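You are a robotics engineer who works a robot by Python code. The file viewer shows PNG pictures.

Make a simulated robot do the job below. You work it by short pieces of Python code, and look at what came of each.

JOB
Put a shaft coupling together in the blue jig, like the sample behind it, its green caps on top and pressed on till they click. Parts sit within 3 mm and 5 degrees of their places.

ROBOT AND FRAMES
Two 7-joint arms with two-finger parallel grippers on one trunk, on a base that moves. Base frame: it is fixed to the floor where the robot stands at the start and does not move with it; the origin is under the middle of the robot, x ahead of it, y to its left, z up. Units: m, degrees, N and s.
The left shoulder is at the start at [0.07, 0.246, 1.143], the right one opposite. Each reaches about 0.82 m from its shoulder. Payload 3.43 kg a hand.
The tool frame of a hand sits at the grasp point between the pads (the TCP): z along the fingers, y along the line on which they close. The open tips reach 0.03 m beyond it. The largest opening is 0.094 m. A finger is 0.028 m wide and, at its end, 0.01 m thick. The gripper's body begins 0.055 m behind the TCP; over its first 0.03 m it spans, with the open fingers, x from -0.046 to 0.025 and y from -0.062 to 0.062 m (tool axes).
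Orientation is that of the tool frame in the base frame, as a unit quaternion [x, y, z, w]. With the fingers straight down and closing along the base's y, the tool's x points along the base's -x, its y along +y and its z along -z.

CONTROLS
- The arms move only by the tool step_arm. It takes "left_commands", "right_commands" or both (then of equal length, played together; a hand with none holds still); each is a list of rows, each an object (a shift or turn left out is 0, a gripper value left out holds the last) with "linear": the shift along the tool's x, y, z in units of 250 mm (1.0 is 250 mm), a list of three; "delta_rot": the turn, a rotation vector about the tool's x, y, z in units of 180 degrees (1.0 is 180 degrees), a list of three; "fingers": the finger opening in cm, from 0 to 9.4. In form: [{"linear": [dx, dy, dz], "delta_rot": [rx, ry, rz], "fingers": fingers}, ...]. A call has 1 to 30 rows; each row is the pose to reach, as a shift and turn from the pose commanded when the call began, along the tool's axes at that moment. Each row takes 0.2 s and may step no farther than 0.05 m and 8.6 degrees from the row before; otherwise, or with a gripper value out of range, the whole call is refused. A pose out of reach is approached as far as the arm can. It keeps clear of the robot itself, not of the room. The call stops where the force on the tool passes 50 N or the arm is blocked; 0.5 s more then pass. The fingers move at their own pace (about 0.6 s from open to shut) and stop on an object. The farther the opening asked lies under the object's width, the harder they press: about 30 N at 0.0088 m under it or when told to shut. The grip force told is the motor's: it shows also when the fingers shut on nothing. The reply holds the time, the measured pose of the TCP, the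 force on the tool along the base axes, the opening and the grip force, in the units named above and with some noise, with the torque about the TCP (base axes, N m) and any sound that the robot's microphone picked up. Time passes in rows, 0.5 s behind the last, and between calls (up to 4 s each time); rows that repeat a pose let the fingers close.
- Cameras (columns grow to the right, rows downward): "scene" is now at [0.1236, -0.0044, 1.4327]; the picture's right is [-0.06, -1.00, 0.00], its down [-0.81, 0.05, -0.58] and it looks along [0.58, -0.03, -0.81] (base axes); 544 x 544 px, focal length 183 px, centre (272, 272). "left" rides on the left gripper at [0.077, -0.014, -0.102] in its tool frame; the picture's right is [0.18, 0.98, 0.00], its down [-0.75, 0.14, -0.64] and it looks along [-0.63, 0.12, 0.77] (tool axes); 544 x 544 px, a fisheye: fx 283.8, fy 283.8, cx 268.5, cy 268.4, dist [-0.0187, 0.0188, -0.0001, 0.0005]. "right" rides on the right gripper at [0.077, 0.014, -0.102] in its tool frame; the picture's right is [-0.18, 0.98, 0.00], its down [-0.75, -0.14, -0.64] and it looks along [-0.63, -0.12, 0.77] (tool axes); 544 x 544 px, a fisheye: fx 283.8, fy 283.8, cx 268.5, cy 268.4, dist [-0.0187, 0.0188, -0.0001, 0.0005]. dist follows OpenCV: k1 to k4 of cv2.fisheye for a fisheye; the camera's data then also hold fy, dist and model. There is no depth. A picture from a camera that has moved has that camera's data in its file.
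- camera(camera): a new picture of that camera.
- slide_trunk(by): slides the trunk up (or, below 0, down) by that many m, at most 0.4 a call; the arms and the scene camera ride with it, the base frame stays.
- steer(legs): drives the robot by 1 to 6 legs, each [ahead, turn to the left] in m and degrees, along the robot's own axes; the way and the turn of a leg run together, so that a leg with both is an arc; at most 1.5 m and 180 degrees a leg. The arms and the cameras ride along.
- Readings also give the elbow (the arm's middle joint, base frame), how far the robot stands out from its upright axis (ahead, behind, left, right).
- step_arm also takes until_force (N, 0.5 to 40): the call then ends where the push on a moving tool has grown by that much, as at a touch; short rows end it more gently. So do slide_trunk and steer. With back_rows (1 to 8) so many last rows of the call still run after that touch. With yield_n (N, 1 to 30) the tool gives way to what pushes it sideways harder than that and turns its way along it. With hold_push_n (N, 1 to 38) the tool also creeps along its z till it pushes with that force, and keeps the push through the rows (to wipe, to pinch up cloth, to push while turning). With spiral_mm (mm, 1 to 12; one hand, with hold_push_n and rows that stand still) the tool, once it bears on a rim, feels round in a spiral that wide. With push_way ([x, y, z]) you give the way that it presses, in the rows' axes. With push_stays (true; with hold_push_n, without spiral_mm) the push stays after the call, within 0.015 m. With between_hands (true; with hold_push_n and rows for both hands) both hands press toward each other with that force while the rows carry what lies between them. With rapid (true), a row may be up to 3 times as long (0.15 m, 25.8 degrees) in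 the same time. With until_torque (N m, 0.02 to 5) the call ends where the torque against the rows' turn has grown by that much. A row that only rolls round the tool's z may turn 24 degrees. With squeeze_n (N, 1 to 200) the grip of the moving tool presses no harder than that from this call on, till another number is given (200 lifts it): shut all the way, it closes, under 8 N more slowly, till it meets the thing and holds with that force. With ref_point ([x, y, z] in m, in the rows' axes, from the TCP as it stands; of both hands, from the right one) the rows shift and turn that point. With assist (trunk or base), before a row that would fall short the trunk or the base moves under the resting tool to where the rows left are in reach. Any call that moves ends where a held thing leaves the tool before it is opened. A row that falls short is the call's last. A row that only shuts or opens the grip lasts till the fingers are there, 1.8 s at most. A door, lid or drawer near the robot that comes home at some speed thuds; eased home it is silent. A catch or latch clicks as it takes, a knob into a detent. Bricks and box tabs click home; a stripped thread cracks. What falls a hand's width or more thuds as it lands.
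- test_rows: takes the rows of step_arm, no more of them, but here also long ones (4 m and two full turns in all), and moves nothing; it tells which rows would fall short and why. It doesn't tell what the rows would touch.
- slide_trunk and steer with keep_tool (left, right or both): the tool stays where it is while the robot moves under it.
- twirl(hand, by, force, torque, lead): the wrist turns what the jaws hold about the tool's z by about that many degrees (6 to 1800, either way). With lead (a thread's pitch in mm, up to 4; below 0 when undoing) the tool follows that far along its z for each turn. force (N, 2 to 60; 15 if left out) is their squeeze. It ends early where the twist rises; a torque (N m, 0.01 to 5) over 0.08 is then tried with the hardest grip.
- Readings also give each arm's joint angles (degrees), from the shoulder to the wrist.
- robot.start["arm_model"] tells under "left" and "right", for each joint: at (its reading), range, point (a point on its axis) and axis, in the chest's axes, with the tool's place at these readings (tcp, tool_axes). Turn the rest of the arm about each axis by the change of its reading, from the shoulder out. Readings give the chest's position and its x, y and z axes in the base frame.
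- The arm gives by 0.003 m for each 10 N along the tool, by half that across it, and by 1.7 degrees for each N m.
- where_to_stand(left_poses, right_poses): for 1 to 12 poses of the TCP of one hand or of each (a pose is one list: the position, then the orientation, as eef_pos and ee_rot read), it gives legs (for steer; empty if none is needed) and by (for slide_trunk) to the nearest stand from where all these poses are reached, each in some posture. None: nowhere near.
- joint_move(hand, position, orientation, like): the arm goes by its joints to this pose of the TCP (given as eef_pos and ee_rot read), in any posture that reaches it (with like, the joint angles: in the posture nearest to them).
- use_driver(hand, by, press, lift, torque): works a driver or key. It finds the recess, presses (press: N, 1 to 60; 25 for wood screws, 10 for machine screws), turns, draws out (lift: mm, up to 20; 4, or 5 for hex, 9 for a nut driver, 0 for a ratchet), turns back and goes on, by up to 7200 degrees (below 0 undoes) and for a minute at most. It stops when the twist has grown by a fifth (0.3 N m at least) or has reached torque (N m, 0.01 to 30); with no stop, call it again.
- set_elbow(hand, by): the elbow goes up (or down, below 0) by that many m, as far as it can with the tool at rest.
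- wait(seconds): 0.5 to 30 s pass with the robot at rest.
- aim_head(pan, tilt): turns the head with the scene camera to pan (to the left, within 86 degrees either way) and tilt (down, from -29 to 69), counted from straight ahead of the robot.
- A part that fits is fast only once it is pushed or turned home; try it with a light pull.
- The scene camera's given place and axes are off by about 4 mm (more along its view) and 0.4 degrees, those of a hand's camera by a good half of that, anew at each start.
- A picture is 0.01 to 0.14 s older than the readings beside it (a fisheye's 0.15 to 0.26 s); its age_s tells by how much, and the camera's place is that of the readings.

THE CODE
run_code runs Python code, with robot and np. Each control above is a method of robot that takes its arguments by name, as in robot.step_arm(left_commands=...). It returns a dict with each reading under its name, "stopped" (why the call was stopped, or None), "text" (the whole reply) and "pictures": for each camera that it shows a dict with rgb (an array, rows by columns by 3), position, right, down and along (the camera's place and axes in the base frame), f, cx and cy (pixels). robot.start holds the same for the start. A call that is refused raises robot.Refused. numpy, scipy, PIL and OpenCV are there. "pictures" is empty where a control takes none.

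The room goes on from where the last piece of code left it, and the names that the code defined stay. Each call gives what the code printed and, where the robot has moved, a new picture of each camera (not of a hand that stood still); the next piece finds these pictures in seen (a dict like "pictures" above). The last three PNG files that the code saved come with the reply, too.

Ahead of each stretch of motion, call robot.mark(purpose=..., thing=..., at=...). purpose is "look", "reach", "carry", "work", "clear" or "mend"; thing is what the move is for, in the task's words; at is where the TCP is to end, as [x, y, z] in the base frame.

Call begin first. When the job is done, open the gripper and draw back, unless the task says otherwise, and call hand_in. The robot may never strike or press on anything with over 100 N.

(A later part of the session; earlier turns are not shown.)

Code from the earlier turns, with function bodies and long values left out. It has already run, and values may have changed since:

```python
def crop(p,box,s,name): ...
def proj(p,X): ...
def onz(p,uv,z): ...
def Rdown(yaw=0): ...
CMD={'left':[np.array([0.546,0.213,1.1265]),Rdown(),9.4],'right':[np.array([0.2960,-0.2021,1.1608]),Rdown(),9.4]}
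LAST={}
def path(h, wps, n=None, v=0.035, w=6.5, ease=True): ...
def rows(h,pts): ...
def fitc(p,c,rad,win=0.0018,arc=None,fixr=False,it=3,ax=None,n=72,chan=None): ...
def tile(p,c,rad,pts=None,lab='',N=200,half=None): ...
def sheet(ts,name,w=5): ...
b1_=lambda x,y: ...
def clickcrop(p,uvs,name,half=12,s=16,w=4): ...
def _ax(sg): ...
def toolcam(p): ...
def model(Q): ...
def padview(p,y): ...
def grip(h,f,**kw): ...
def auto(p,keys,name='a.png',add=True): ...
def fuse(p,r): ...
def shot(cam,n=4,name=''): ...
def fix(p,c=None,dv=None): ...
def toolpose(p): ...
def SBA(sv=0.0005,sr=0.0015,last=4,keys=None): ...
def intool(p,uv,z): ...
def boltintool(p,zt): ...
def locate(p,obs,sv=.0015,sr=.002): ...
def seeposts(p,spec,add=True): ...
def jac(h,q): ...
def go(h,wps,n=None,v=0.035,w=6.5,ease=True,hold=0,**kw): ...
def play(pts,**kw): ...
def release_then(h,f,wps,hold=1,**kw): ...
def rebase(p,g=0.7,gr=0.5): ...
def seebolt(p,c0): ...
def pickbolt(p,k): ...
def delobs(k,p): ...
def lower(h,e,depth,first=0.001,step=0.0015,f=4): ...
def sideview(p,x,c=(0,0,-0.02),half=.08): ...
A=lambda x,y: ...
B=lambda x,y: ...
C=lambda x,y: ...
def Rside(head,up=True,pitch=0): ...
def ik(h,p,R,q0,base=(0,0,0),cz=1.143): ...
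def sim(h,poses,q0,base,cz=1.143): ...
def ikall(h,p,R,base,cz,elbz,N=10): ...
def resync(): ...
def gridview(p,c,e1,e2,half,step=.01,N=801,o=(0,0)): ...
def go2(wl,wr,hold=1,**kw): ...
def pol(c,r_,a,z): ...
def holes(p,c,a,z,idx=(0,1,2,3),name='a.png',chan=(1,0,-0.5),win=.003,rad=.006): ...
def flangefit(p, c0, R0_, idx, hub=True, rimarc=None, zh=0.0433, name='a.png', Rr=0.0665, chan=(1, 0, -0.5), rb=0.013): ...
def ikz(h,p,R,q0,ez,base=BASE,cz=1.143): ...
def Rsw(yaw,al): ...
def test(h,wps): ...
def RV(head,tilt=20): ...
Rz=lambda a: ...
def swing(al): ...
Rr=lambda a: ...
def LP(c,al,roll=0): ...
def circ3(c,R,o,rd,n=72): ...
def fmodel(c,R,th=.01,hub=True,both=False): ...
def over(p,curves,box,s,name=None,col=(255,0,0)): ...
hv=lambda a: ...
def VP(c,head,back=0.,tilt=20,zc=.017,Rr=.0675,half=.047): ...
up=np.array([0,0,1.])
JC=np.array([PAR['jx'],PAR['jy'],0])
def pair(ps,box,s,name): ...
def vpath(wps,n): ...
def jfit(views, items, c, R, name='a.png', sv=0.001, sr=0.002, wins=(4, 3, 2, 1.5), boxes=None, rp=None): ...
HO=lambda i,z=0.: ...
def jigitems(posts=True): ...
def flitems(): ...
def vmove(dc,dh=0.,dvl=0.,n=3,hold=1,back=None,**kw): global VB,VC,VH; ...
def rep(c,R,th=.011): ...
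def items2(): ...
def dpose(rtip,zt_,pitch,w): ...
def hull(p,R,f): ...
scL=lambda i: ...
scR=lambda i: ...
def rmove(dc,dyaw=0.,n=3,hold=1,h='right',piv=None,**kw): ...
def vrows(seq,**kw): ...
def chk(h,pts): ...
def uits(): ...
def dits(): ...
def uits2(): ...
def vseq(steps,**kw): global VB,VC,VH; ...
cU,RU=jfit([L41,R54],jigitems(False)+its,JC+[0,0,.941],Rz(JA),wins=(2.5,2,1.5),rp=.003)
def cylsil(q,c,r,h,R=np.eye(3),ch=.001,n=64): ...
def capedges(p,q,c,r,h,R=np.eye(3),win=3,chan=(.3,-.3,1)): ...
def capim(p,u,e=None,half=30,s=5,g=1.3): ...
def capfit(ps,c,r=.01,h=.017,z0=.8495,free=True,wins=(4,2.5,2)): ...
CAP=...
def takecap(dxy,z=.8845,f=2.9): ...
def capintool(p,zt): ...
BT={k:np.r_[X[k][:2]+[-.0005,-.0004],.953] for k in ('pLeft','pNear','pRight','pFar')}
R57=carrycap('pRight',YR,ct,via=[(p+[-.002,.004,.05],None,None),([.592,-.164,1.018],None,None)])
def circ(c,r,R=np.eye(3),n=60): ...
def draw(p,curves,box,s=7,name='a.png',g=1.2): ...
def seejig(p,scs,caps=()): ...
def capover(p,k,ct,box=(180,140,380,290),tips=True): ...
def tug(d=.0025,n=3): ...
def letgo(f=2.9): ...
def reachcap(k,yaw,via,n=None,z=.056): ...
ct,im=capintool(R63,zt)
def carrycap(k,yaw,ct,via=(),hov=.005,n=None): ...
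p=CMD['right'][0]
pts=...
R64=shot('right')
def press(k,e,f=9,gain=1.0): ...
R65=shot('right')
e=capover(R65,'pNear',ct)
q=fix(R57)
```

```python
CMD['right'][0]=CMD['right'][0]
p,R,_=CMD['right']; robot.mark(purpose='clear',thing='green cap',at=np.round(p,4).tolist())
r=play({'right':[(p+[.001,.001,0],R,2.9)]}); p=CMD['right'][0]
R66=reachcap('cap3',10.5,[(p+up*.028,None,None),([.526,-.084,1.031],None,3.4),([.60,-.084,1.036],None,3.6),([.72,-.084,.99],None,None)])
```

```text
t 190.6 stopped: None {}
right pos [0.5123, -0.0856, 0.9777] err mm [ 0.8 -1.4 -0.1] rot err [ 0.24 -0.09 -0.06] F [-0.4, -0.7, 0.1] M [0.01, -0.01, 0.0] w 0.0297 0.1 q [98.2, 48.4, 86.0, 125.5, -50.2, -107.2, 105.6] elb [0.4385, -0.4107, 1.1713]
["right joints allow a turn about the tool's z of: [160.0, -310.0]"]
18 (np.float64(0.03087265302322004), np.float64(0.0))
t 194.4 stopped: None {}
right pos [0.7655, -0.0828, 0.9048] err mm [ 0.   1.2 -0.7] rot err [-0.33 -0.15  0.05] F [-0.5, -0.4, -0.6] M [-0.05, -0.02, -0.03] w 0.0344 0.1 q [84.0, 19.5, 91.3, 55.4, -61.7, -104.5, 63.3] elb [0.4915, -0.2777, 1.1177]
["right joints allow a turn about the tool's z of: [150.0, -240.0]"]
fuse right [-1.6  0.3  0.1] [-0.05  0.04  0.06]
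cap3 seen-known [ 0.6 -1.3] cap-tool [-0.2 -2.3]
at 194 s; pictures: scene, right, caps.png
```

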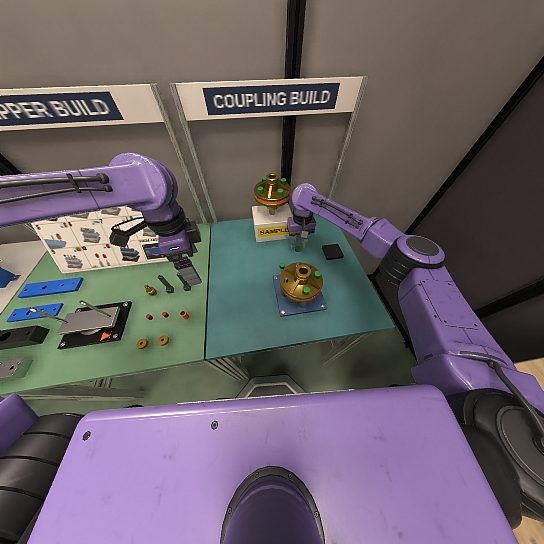

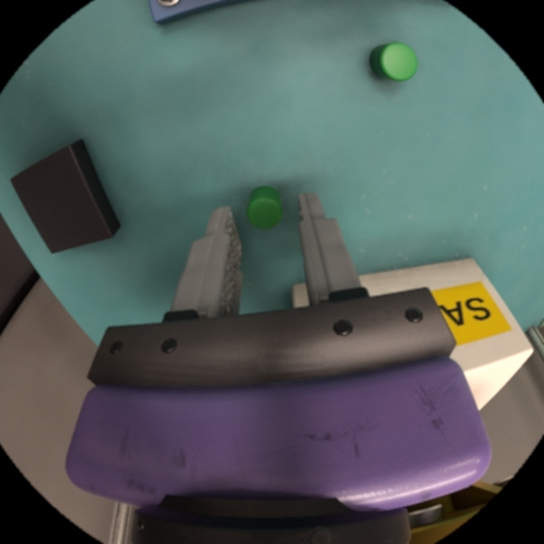

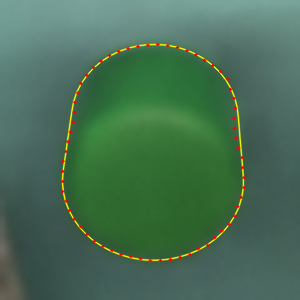

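```python
R67=takecap([-.0002,-.0018],z=.885)
assert .018<LAST['right_gripper_width']<.0215 and LAST['stopped'] is None
zt=toolpose(R67)[0][2]-.867; ct,im=capintool(R67,zt); print(zt,ct*1000); sheet([im],'b.png'); assert abs(ct[0])<.003
p=CMD['right'][0]
pts=carrycap('pFar',10.5,ct,via=[(p+[-.006,.001,.035],None,None),([.70,-.076,.995],None,None),([.64,-.069,1.022],None,None)])
assert all(x[2]-.035>.962 for x,_,_ in pts if np.linalg.norm((x-JC)[:2])<.105 and np.linalg.norm((x-BT['pFar'])[:2])>.006)
r=play({'right':pts}); R68=shot('right'); e=capover(R68,'pFar',ct,box=(160,60,380,270))
```

```text
t 196.2 stopped: None {}
right pos [0.7661, -0.0836, 0.8846] err mm [ 0.8  2.2 -0.4] rot err [-0.33 -0.15  0.05] F [0.1, 1.1, -0.3] M [0.01, 0.01, -0.02] w 0.0195 30.3 q [82.6, 19.0, 90.2, 54.1, -63.2, -101.6, 61.4] elb [0.4928, -0.2762, 1.1115]
["right joints allow a turn about the tool's z of: [150.0, -230.0]"]
fuse right [0.3 0.4 0.1] [-0.1  -0.18  0.15]
0.017529871634343275 [ 0.2828 -1.098  18.2299]
14 (np.float64(0.027776955227482938), np.float64(0.0))
[ 0.765 -0.086  0.891] r 0.203 bottom 0.856
[ 0.763 -0.085  0.907] r 0.201 bottom 0.872
[ 0.756 -0.084  0.929] r 0.194 bottom 0.894
[ 0.743 -0.082  0.952] r 0.182 bottom 0.917
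[ 0.726 -0.08   0.972] r 0.164 bottom 0.937
[ 0.707 -0.077  0.99 ] r 0.145 bottom 0.955
[ 0.687 -0.074  1.004] r 0.125 bottom 0.969
[ 0.663 -0.072  1.017] r 0.101 bottom 0.982
[ 0.639 -0.069  1.022] r 0.077 bottom 0.987
[ 0.613 -0.066  1.012] r 0.052 bottom 0.977
[ 0.611 -0.066  0.999] r 0.050 bottom 0.964
[ 0.611 -0.066  0.993] r 0.050 bottom 0.958
[ 0.611 -0.066  0.993] r 0.050 bottom 0.958
[ 0.611 -0.066  0.993] r 0.050 bottom 0.958
t 199.1 stopped: None {}
right pos [0.6123, -0.066, 0.9931] err mm [ 1.4 -0.3  0.2] rot err [-0.33 -0.15  0.05] F [-0.3, -0.1, -0.3] M [0.02, 0.0, -0.04] w 0.0195 30.2 q [96.6, 37.9, 88.4, 102.0, -48.1, -111.8, 95.1] elb [0.4658, -0.3648, 1.1736]
["right joints allow a turn about the tool's z of: [150.0, -300.0]"]
fuse right [-0.7  1.  -0. ] [ 0.01 -0.13  0.06]
tool [ 0.6127 -0.0665  0.9931] z axis deg [ 0.08 -0.33] cap bottom - tip mm [ 1.86 -0.99  5.18]
at 199 s; pictures: scene, right, b.png, a.png
```

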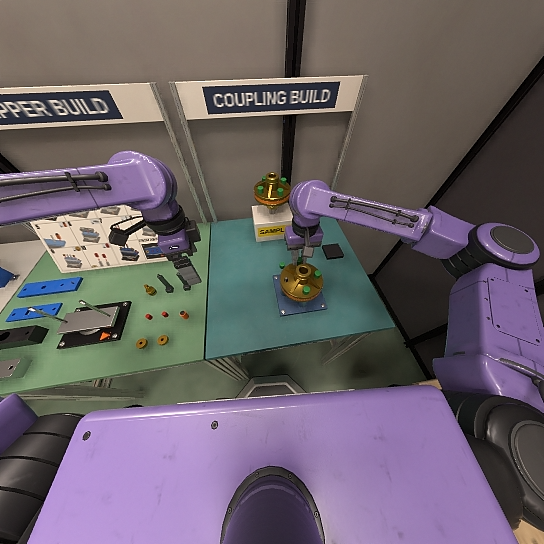

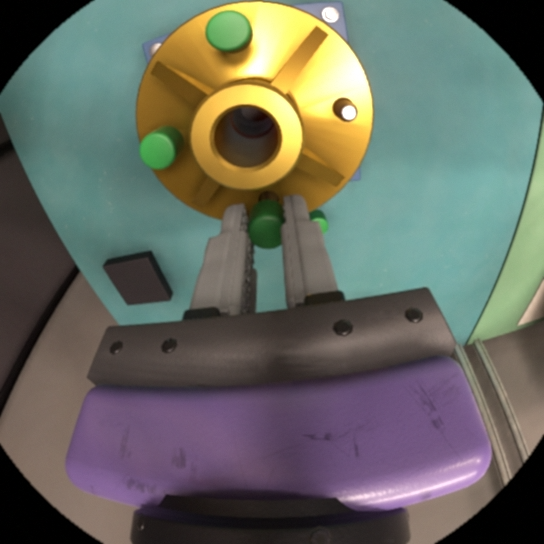

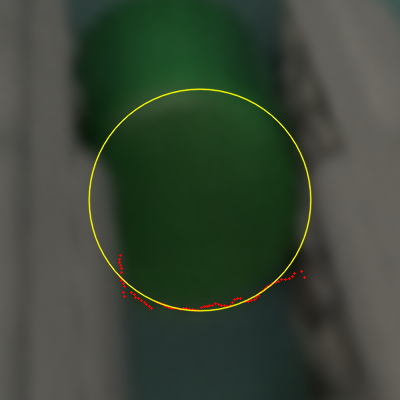

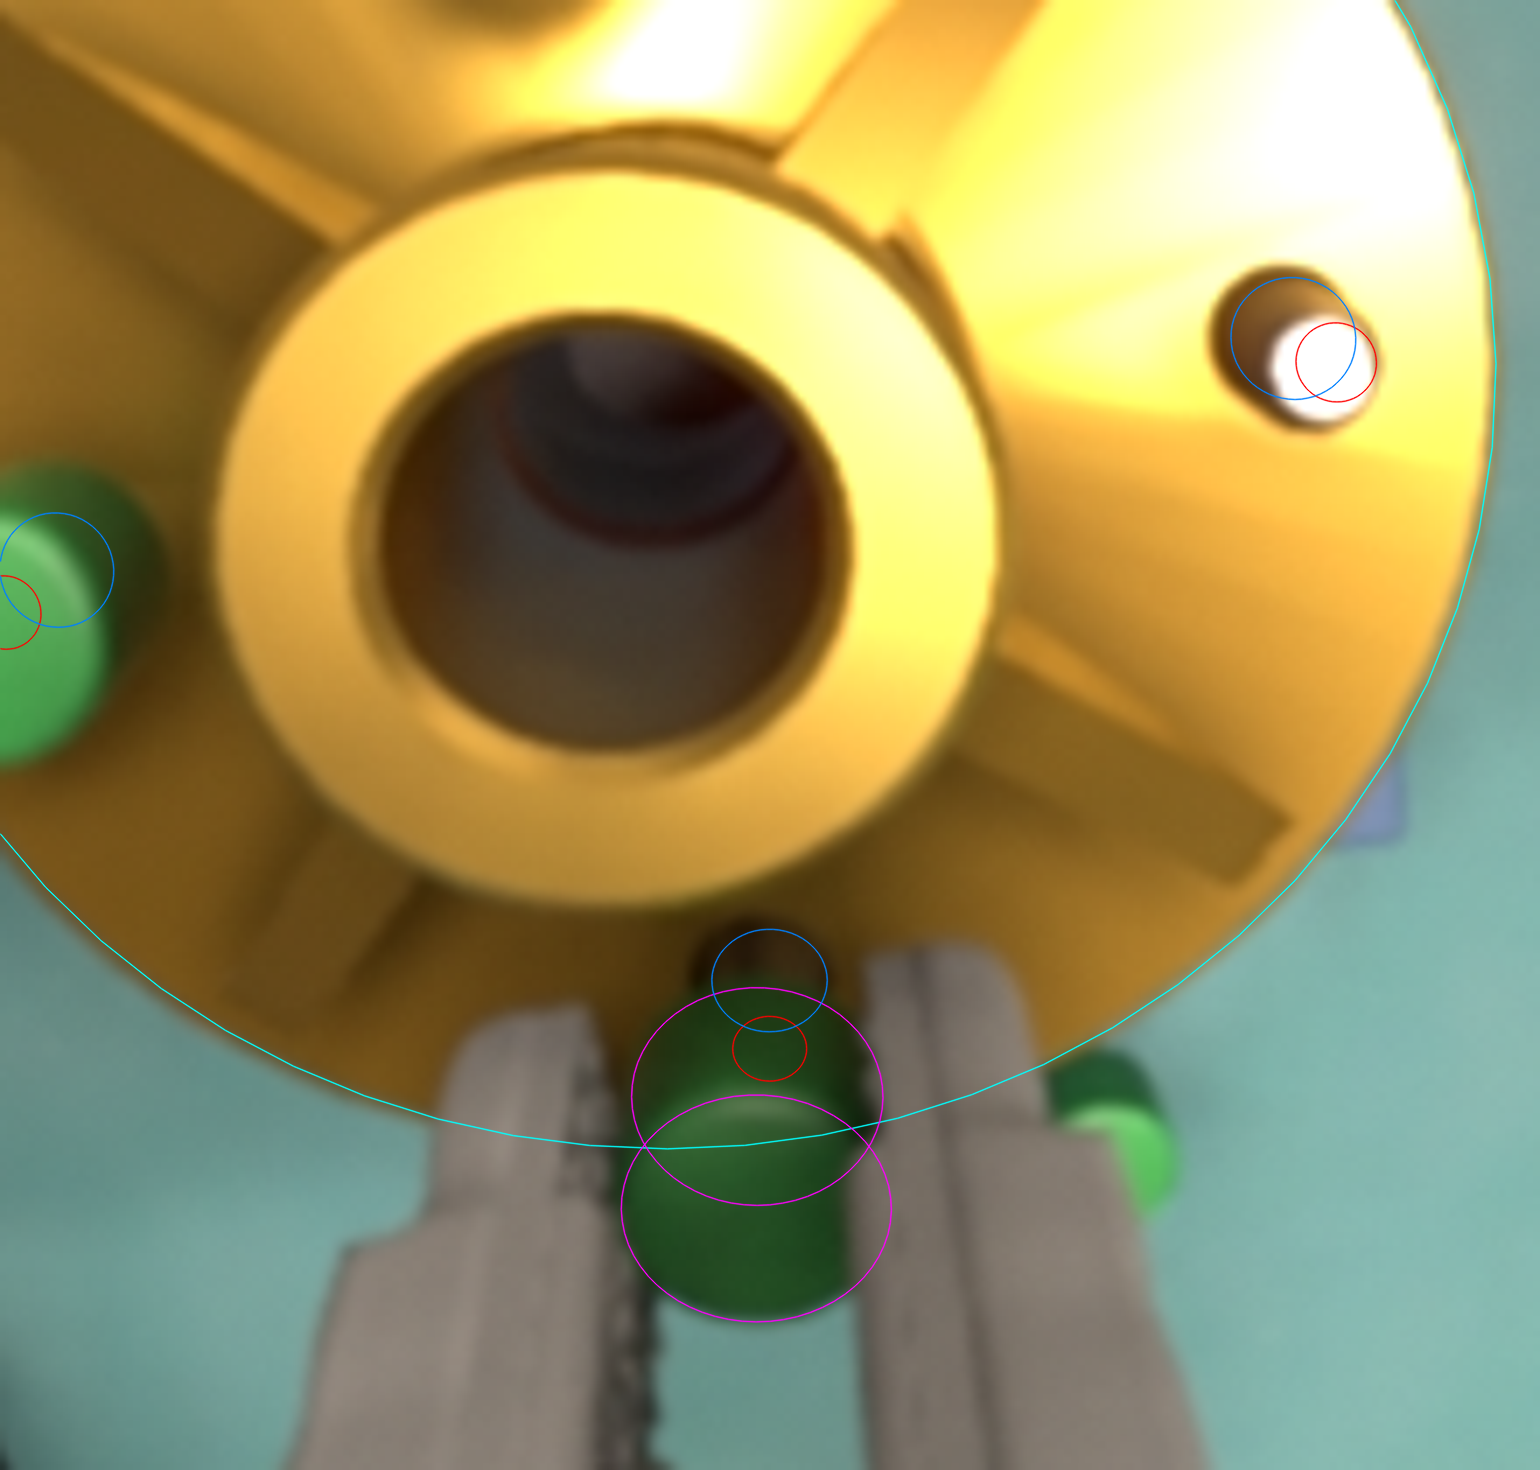

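```python
def seerim(p,arc):
    for it in range(2):
        c,rd,pts=fitc(p,cU-up*.001,.0675,arc=arc,chan=(-1,0,.6),win=.003 if it==0 else .0015)
        dv=p.get('dv',np.zeros(6)).copy(); dv[:2]+=(cU-c)[:2]; p['dv']=dv
    print('rim r',rd,'dv',dv[:3]*1000)
seerim(R68,(50,310)); ct2,im=capintool(R68,ct[2]-.0007); print(ct2*1000); ct=ct2
c,rd,pts=fitc(R68,BT['pLeft'],.004,chan=(0,0,-1),win=.0015); print('pLeft tip',(c-BT['pLeft'])*1000,rd)
e=capover(R68,'pFar',ct,box=(160,60,380,270))
```

```text
rim r 0.06683764600725399 dv [-0.4465  0.5199  0.    ]
[ 0.3111 -0.29   18.2299]
pLeft tip [ 0.1853 -0.4068  0.    ] 0.0036805183993597335
tool [ 0.6122 -0.066   0.9931] z axis deg [ 0.08 -0.33] cap bottom - tip mm [ 1.39 -0.47  5.18]
at 199 s; pictures: a.png
```

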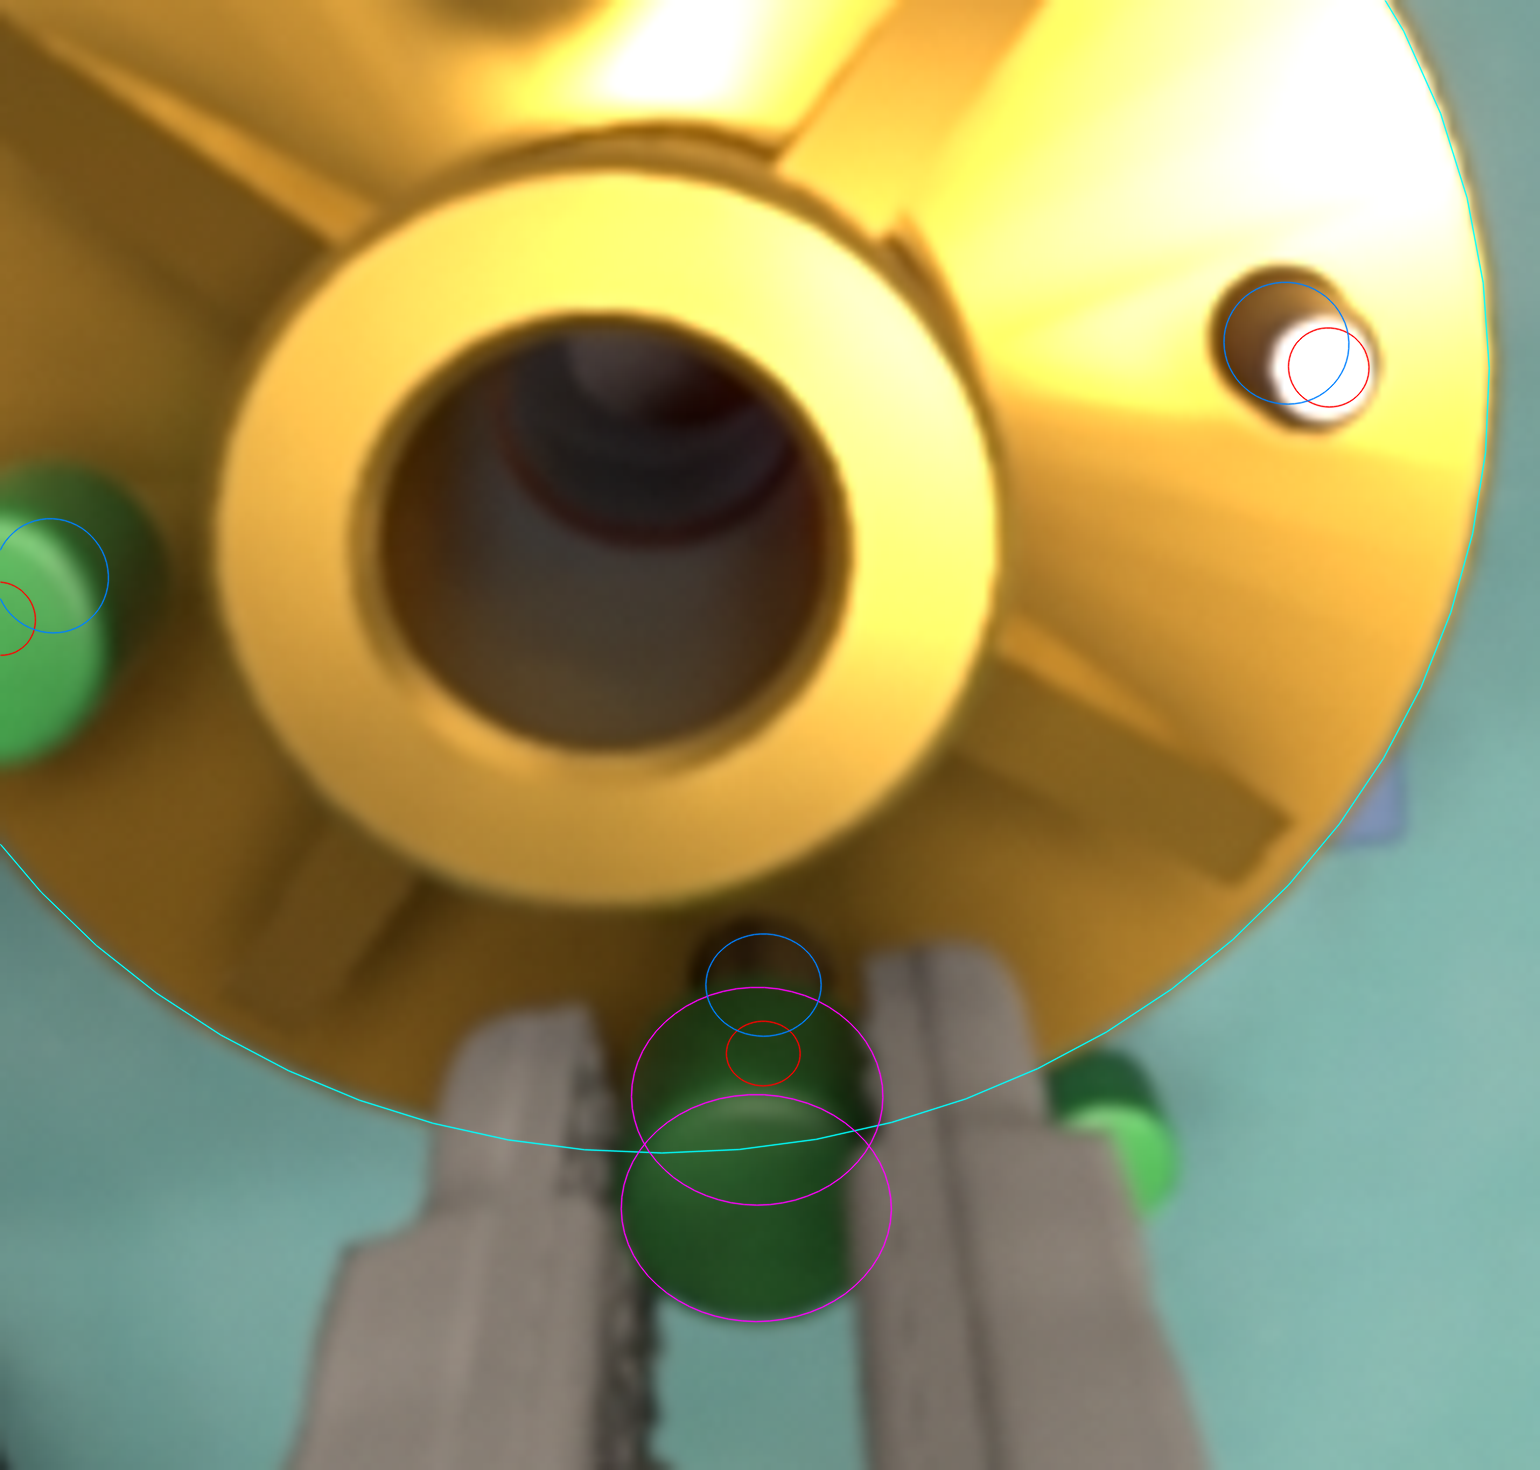

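```python
r=press('pFar',e+[.0002,0,.0005])
if r.get('heard')=='snap': r=tug(.0022)
R69=shot('right'); seerim(R69,(70,290)); e=capover(R69,'pFar',ct,box=(160,60,380,270))
```

```text
t 201.7 stopped: stopped in row 10 (right hand): the force on the tool changed by as much as was asked; the commanded pose now lies on the row's line, as far along as the tool got {'heard': 'snap'}
right pos [0.6107, -0.0654, 0.9769] err mm [ 1.4 -0.1  0. ] rot err [-0.22 -0.14 -0.06] F [0.3, -2.3, 0.3] M [-0.12, -0.01, -0.02] w 0.0195 29.5 q [95.5, 37.9, 87.2, 102.5, -50.7, -109.1, 94.1] elb [0.4641, -0.3668, 1.1649]
["right joints allow a turn about the tool's z of: [150.0, -300.0]", 'heard: snap', "stopped in row 10 (right hand): the force on the tool changed by as much as was asked; the commanded pose now lies on the row's line, as far along as the tool got"]
t 202.8 stopped: None {}
right pos [0.6106, -0.0652, 0.9769] err mm [ 1.3  0.1 -2.2] rot err [-0.32 -0.26 -0.06] F [0.6, -3.7, -2.1] M [-0.14, -0.08, 0.02] w 0.0195 29.5 q [95.6, 37.9, 87.0, 102.6, -50.7, -109.1, 94.3] elb [0.4635, -0.367, 1.1691]
["right joints allow a turn about the tool's z of: [150.0, -300.0]"]
fuse right [-1.2 -0.2  1.6] [-0.09 -0.07  0.06]
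rim r 0.067082878830465 dv [-0.3074 -0.19    0.    ]
tool [ 0.6109 -0.0653  0.9761] z axis deg [ 0.23 -0.27] cap bottom - tip mm [  0.17   0.27 -11.85]
at 203 s; pictures: scene, right, a.png
```

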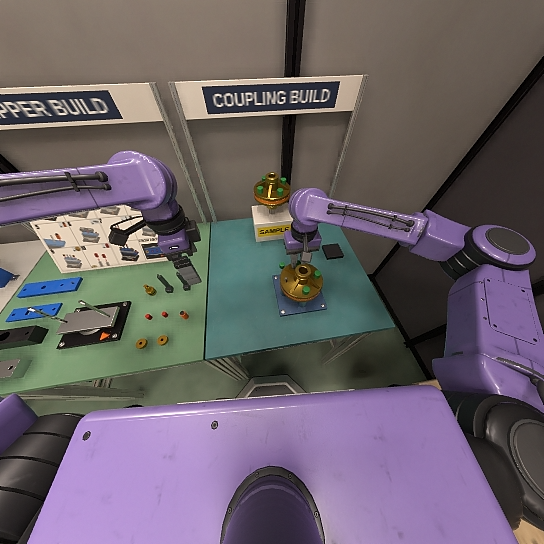

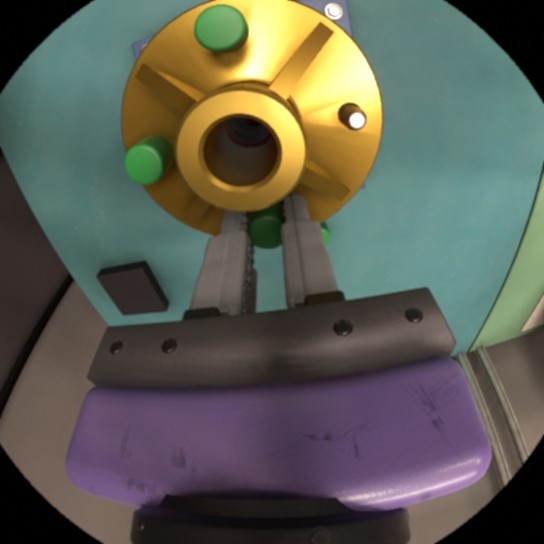

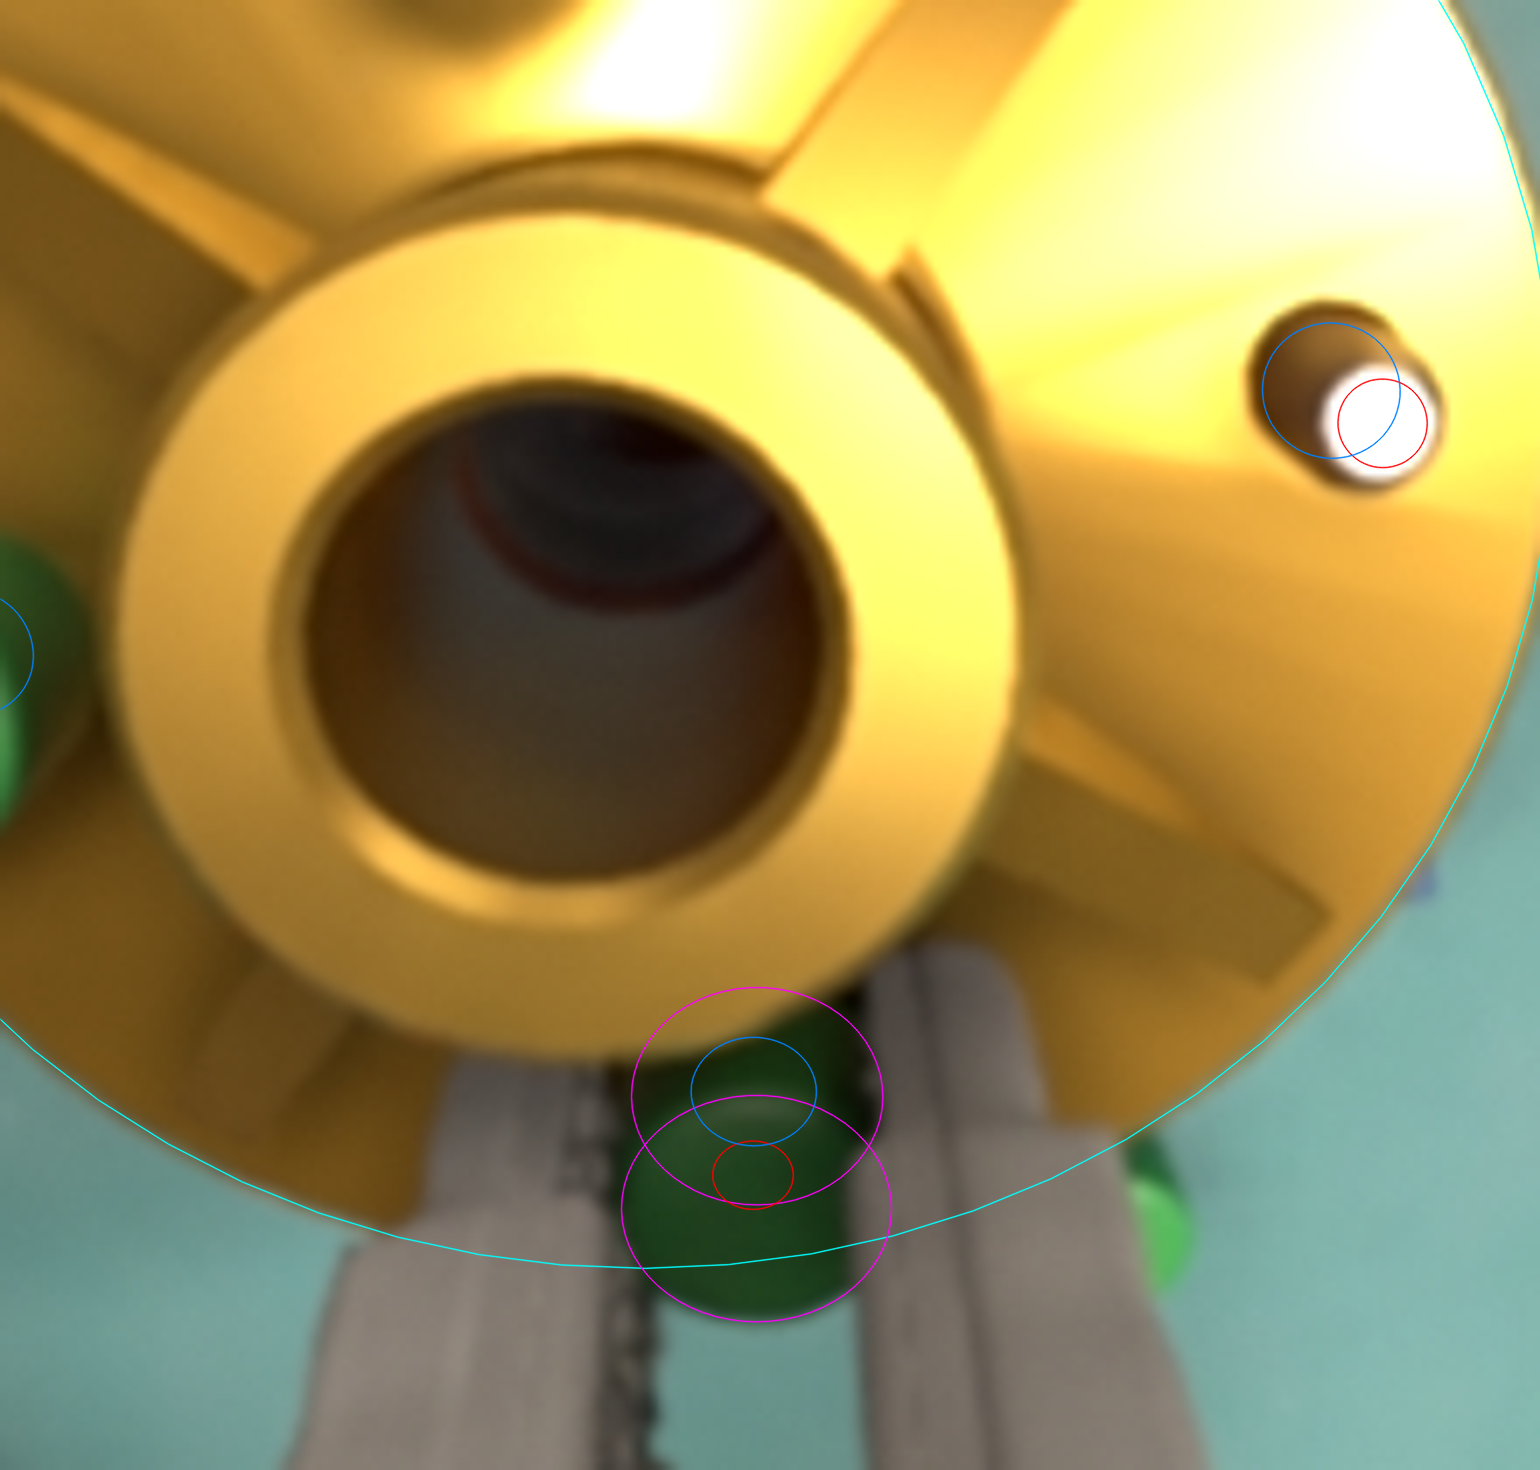

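```python
p,R,_=CMD['right']; pr0=[(p+[.0008,0,0],R,2.9)]
c0=list(CMD['right']); CMD['right']=list(pr0[0]); p=pr0[0][0]
pr=path('right',[(p+up*.03,None,None),([.612,-.095,1.04],Rdown(13),4.),([.53,-.29,1.06],Rdown(35),9.4)],14)
CMD['right']=c0
YL=200.; k='cap2'
pl=path('left',[([.652,.05,.985],Rdown(YL+12),4.),(CAP[k]+up*.078,Rdown(YL),3.6),(CAP[k]+up*.056,None,None)],21); pl+=[pl[-1]]*2; pr+=[pr[-1]]*(len(pl)-len(pr))
print(chk('left',pl),chk('right',pr))
for a,b in zip(pl,pr): print(np.round(a[0],3),np.round(b[0],3),round(np.linalg.norm(a[0]-b[0]),3), 'cam',np.round(a[0]+a[1]@[.112,0,-.1],3))
t=robot.test_rows(left_commands=rows('left',pl),right_commands=rows('right',pr))['text']; print(t)
```

```text
(np.float64(0.037458591840350226), np.float64(5.901956383750297)) (np.float64(0.02937579712255016), np.float64(2.6384692180414153))
[0.521 0.219 1.08 ] [ 0.61  -0.065  0.984] 0.313 cam [0.484 0.325 1.18 ]
[0.526 0.218 1.08 ] [ 0.61  -0.065  0.998] 0.306 cam [0.492 0.325 1.18 ]
[0.532 0.215 1.079] [ 0.61  -0.068  1.019] 0.3 cam [0.506 0.323 1.179]
[0.542 0.209 1.077] [ 0.612 -0.089  1.038] 0.309 cam [0.525 0.32  1.177]
[0.553 0.201 1.074] [ 0.611 -0.11   1.044] 0.317 cam [0.547 0.312 1.174]
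[0.564 0.191 1.07 ] [ 0.608 -0.13   1.048] 0.325 cam [0.57  0.303 1.17 ]
[0.574 0.18  1.064] [ 0.603 -0.151  1.051] 0.332 cam [0.592 0.29  1.164]
[0.584 0.167 1.057] [ 0.595 -0.174  1.054] 0.341 cam [0.613 0.275 1.157]
[0.594 0.153 1.05 ] [ 0.585 -0.197  1.057] 0.351 cam [0.634 0.258 1.15 ]
[0.604 0.139 1.041] [ 0.572 -0.221  1.058] 0.362 cam [0.654 0.239 1.141]
[0.614 0.123 1.032] [ 0.558 -0.247  1.059] 0.375 cam [0.674 0.218 1.132]
[0.623 0.107 1.022] [ 0.543 -0.27   1.06 ] 0.388 cam [0.692 0.195 1.122]
[0.632 0.09  1.011] [ 0.533 -0.285  1.06 ] 0.391 cam [0.71  0.171 1.111]
[0.641 0.073 1.   ] [ 0.53 -0.29  1.06] 0.384 cam [0.727 0.145 1.1  ]
[0.649 0.056 0.989] [ 0.53 -0.29  1.06] 0.373 cam [0.742 0.118 1.089]
[0.659 0.033 0.975] [ 0.53 -0.29  1.06] 0.358 cam [0.756 0.088 1.075]
[0.668 0.003 0.956] [ 0.53 -0.29  1.06] 0.34 cam [0.77  0.05  1.056]
[ 0.674 -0.016  0.937] [ 0.53 -0.29  1.06] 0.333 cam [0.778 0.026 1.037]
[ 0.674 -0.018  0.921] [ 0.53 -0.29  1.06] 0.338 cam [0.78  0.02  1.021]
[ 0.674 -0.018  0.91 ] [ 0.53 -0.29  1.06] 0.343 cam [0.78 0.02 1.01]
[ 0.674 -0.018  0.906] [ 0.53 -0.29  1.06] 0.344 cam [0.78  0.02  1.006]
[ 0.674 -0.018  0.906] [ 0.53 -0.29  1.06] 0.344 cam [0.78  0.02  1.006]
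[ 0.674 -0.018  0.906] [ 0.53 -0.29  1.06] 0.344 cam [0.78  0.02  1.006]
every row is in reach
at 203 s; pictures: scene
```

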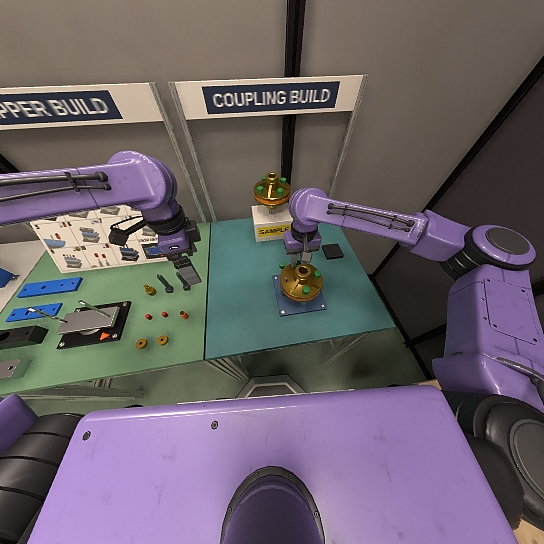

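```python
S=shot('scene'); t,R=CMD['left'][0],CMD['left'][1]
cv=[(np.array([t+R@[x,-.014,z] for z in (-.07,-.15)]),c) for x,c in ((.077,(255,0,0)),(.112,(255,255,0)),(.14,(0,255,255)))]
cv+=[(np.array([t+R@[x,-.014,-.102] for x in (0,.14)]),(255,0,255))]+[(circ([.884,.022,z],.0675),(0,255,255)) for z in (1.05,)]
draw(S,cv,(90,150,310,300),6)
```

```text
at 203 s; pictures: a.png
```

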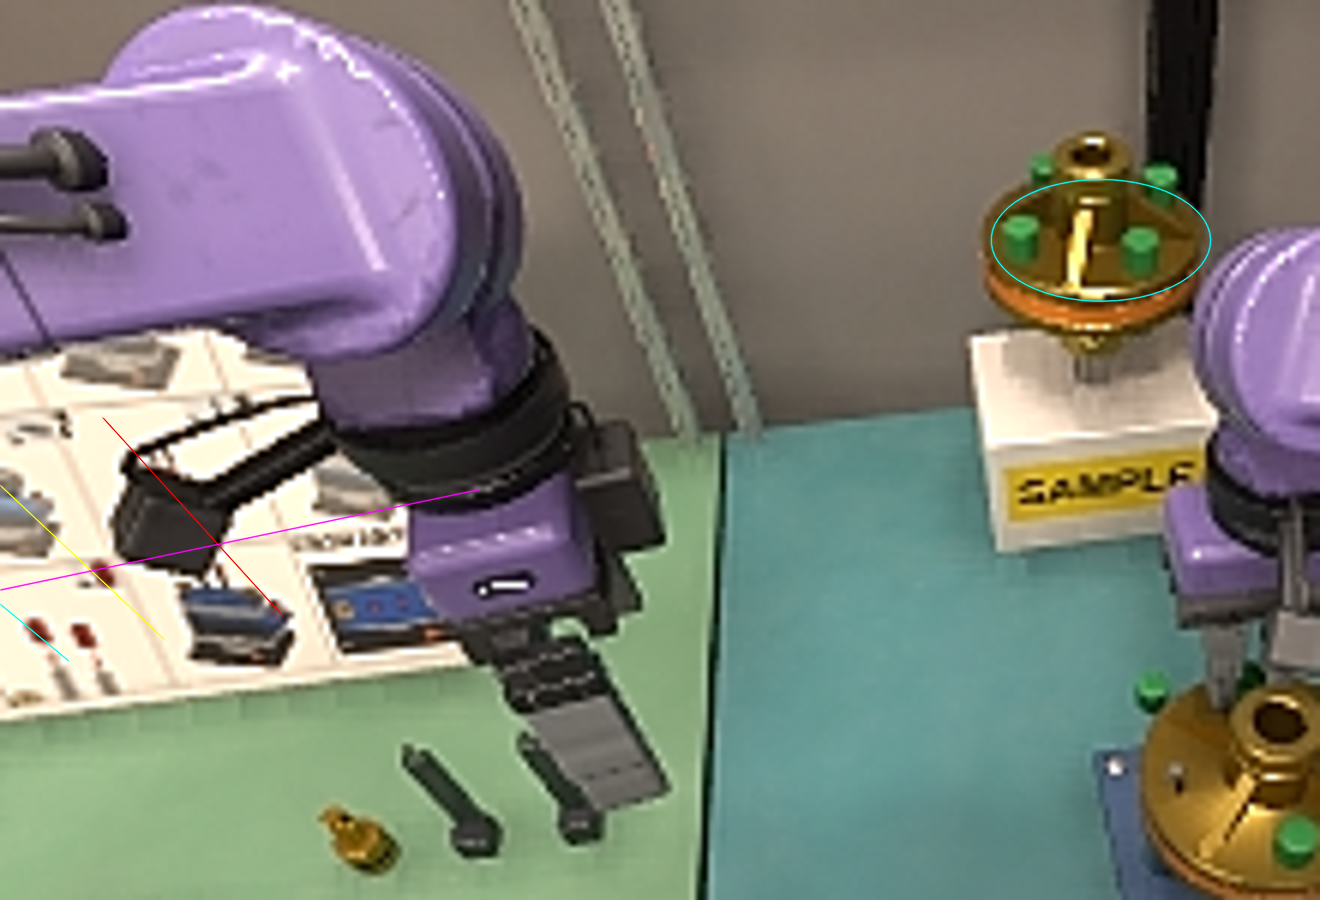

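```python
robot.mark(purpose='clear',thing='green cap',at=np.round(pr0[0][0],4).tolist()); r=play({'right':pr0})
robot.mark(purpose='reach',thing='green cap',at=np.round(CAP['cap2']+up*.035,4).tolist()); r=play({'left':pl,'right':pr})
L42=shot('left'); v,t=capfit([L42],CAP['cap2'],r=.0103,h=.0175,free=False); sheet(t,'caps.png')
print('seen-known',np.round((v[:2]-CAP['cap2'][:2])*1000,1),'cap-tool',np.round((v[:2]-toolpose(L42)[0][:2])*1000,1))
```

```text
t 203.9 stopped: None {}
right pos [0.6104, -0.0637, 0.98] err mm [0.3 1.6 0.9] rot err [ 0.01 -0.11 -0.17] F [0.4, -0.6, 0.0] M [0.0, 0.03, -0.02] w 0.0294 0.1 q [95.8, 38.0, 87.1, 102.6, -50.6, -108.8, 94.2] elb [0.4649, -0.3672, 1.17]
["right joints allow a turn about the tool's z of: [150.0, -300.0]"]
t 208.6 stopped: None {}
left pos [0.6744, -0.0185, 0.9042] err mm [ 0.  -0.4 -1.3] rot err [ 0.3   0.29 -0.08] F [0.8, -0.1, -1.4] M [-0.04, 0.04, -0.01] w 0.0378 0.1 q [94.0, -5.7, 72.6, 54.0, -47.9, -93.8, -79.3] elb [0.452, 0.225, 1.1563]
right pos [0.5306, -0.2888, 1.0604] err mm [0.6 1.2 0.4] rot err [ 0.07 -0.22  0.02] F [0.2, -0.4, -0.3] M [0.03, 0.02, -0.03] w 0.0923 0.1 q [106.9, 83.0, 91.6, 124.7, -30.5, -130.3, 60.4] elb [0.2923, -0.5138, 1.1631]
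["left joints allow a turn about the tool's z of: [100.0, -250.0]", "right joints allow a turn about the tool's z of: [110.0, -240.0]"]
fuse left [ 1.5  1.2 -1.9] [ 0.22  0.08 -0.04]
seen-known [-2.6 -1.4] cap-tool [-1.8 -0.4]
at 209 s; pictures: scene, right, left, caps.png
```

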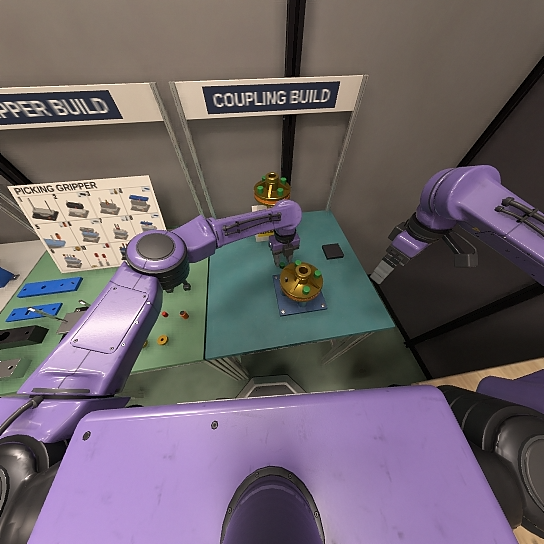

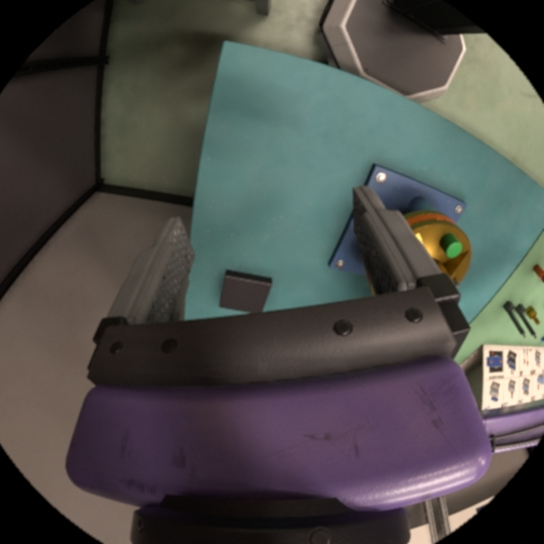

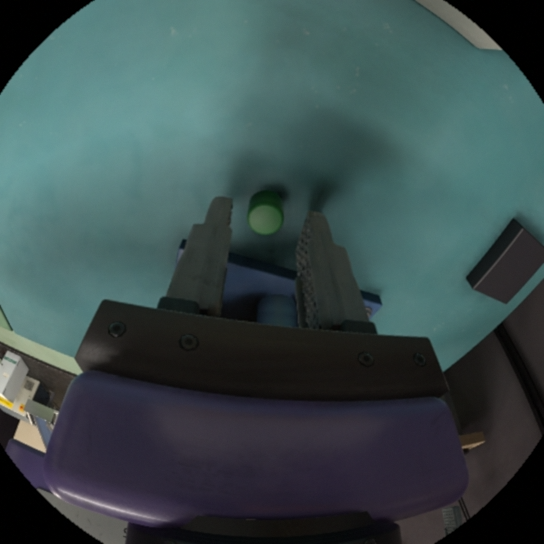

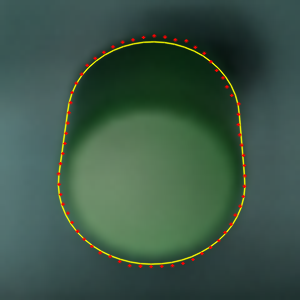

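```python
p,R,_=CMD['left']; g=np.array([p[0]-.0012,p[1]-.0003,.8862])
pts=path('left',[(g,R,2.9)],4); pts+=[(g,R,2.9),(g,R,0.)]
r=play({'left':pts}); L43=shot('left')
zt=toolpose(L43)[0][2]-.867; ct,im=capintool(L43,zt); print(zt,ct*1000); sheet([im],'b.png')
```

```text
t 210.3 stopped: None {}
left pos [0.6733, -0.0187, 0.8843] err mm [ 0.1 -0.3 -1.9] rot err [0.3  0.29 0.04] F [0.1, 0.9, -0.5] M [-0.02, 0.06, 0.01] w 0.0199 29.7 q [92.3, -6.2, 71.4, 53.3, -49.2, -91.5, -80.3] elb [0.4537, 0.2228, 1.1464]
["left joints allow a turn about the tool's z of: [100.0, -250.0]"]
fuse left [ 1.7  0.8 -1.7] [ 0.07 -0.07  0.07]
0.018133039502679305 [-1.8029  0.8197 18.833 ]
at 210 s; pictures: scene, left, b.png
```

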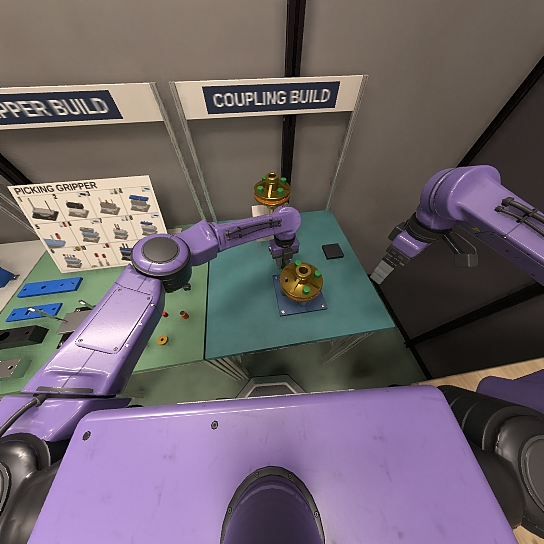

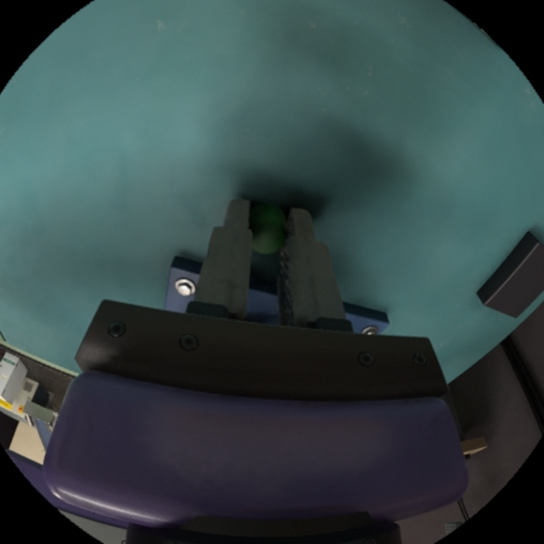

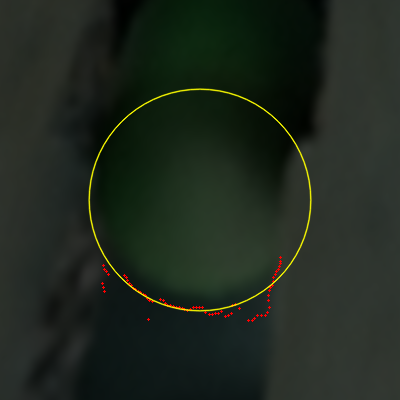

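```python
t=toolcam(L43); ct,rd,pts_=fitc(t,[0,0,.018],.0095,arc=(140,220),chan=(0,-1,1),fixr=True,win=.003); print(ct*1000); sheet([tile(t,ct,rd,pts_,N=400)],'b.png')
k='pLeft'; R1=Rdown(280.5); g=BT[k]-R1@[ct[0],0,0]+up*(ct[2]+.0167+.0065); p=CMD['left'][0]
pts=path('left',[(p+[-.003,.004,.04],Rdown(207),None),([.632,.004,1.005],Rdown(240),None),([.577,-.012,1.023],Rdown(270),None),(g+up*.014,R1,None),(g,R1,None)],18,v=.025); pts+=[pts[-1]]*2
print(chk('left',pts))
for x,_,_ in pts: print(np.round(x,3),'r %.3f'%np.linalg.norm((x-JC)[:2]),'bottom %.3f'%(x[2]-.0365))
assert all(x[2]-.0365>.962 for x,_,_ in pts if np.linalg.norm((x-JC)[:2])<.105 and np.linalg.norm((x-BT[k])[:2])>.006) and abs(ct[0])<.003
t=robot.test_rows(left_commands=rows('left',pts))['text']; assert 'every row' in t,t
robot.mark(purpose='carry',thing='green cap',at=np.round(g-up*.018,4).tolist())
r=play({'left':pts}); L44=shot('left'); seejig(L44,['sc1','sc3']); e=capover(L44,k,ct,box=(160,140,360,290))
```

```text
[-0.2797  0.0375 18.    ]
(np.float64(0.020461959559447813), np.float64(6.084787157832524))
[ 0.673 -0.018  0.89 ] r 0.125 bottom 0.853
[ 0.673 -0.017  0.9  ] r 0.125 bottom 0.864
[ 0.671 -0.016  0.917] r 0.124 bottom 0.880
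[ 0.669 -0.013  0.935] r 0.123 bottom 0.899
[ 0.664 -0.009  0.953] r 0.121 bottom 0.917
[ 0.657 -0.004  0.971] r 0.118 bottom 0.934
[ 0.649 -0.     0.986] r 0.114 bottom 0.949
[0.64  0.003 0.997] r 0.110 bottom 0.961
[0.632 0.004 1.005] r 0.105 bottom 0.969
[0.622 0.003 1.011] r 0.098 bottom 0.974
[0.612 0.    1.016] r 0.090 bottom 0.979
[ 0.6   -0.003  1.02 ] r 0.081 bottom 0.983
[ 0.588 -0.008  1.022] r 0.072 bottom 0.986
[ 0.575 -0.013  1.023] r 0.063 bottom 0.986
[ 0.558 -0.022  1.016] r 0.053 bottom 0.980
[ 0.552 -0.026  1.008] r 0.050 bottom 0.971
[ 0.552 -0.026  0.998] r 0.050 bottom 0.962
[ 0.552 -0.026  0.994] r 0.050 bottom 0.958
[ 0.552 -0.026  0.994] r 0.050 bottom 0.958
[ 0.552 -0.026  0.994] r 0.050 bottom 0.958
t 214.6 stopped: None {}
left pos [0.5542, -0.0268, 0.9947] err mm [ 1.9 -1.2  0.5] rot err [ 0.07  0.09 -0.04] F [0.5, -0.2, -1.1] M [0.0, -0.01, 0.01] w 0.0199 29.8 q [124.9, 0.6, 61.1, 90.4, -29.3, -79.0, 10.2] elb [0.4105, 0.2534, 1.3011]
["left joints allow a turn about the tool's z of: [230.0, -110.0]"]
fuse left [ 3.1 -0.1  1.1] [0.01 0.01 0.03]
locate dv [ 1.56  0.56 -0.69] [ 0.02 -0.03 -0.01] res px [ 0.1 -0.  -0.   0. ]
locate dv [ 1.58  0.6  -0.64] [ 0.02 -0.03 -0.01] res px [ 0.1 -0.  -0.   0. ]
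tool [ 0.5543 -0.0261  0.9935] z axis deg [-0.05  0.09] cap bottom - tip mm [ 1.97 -0.54  5.8 ]
at 215 s; pictures: scene, left, b.png, a.png
```

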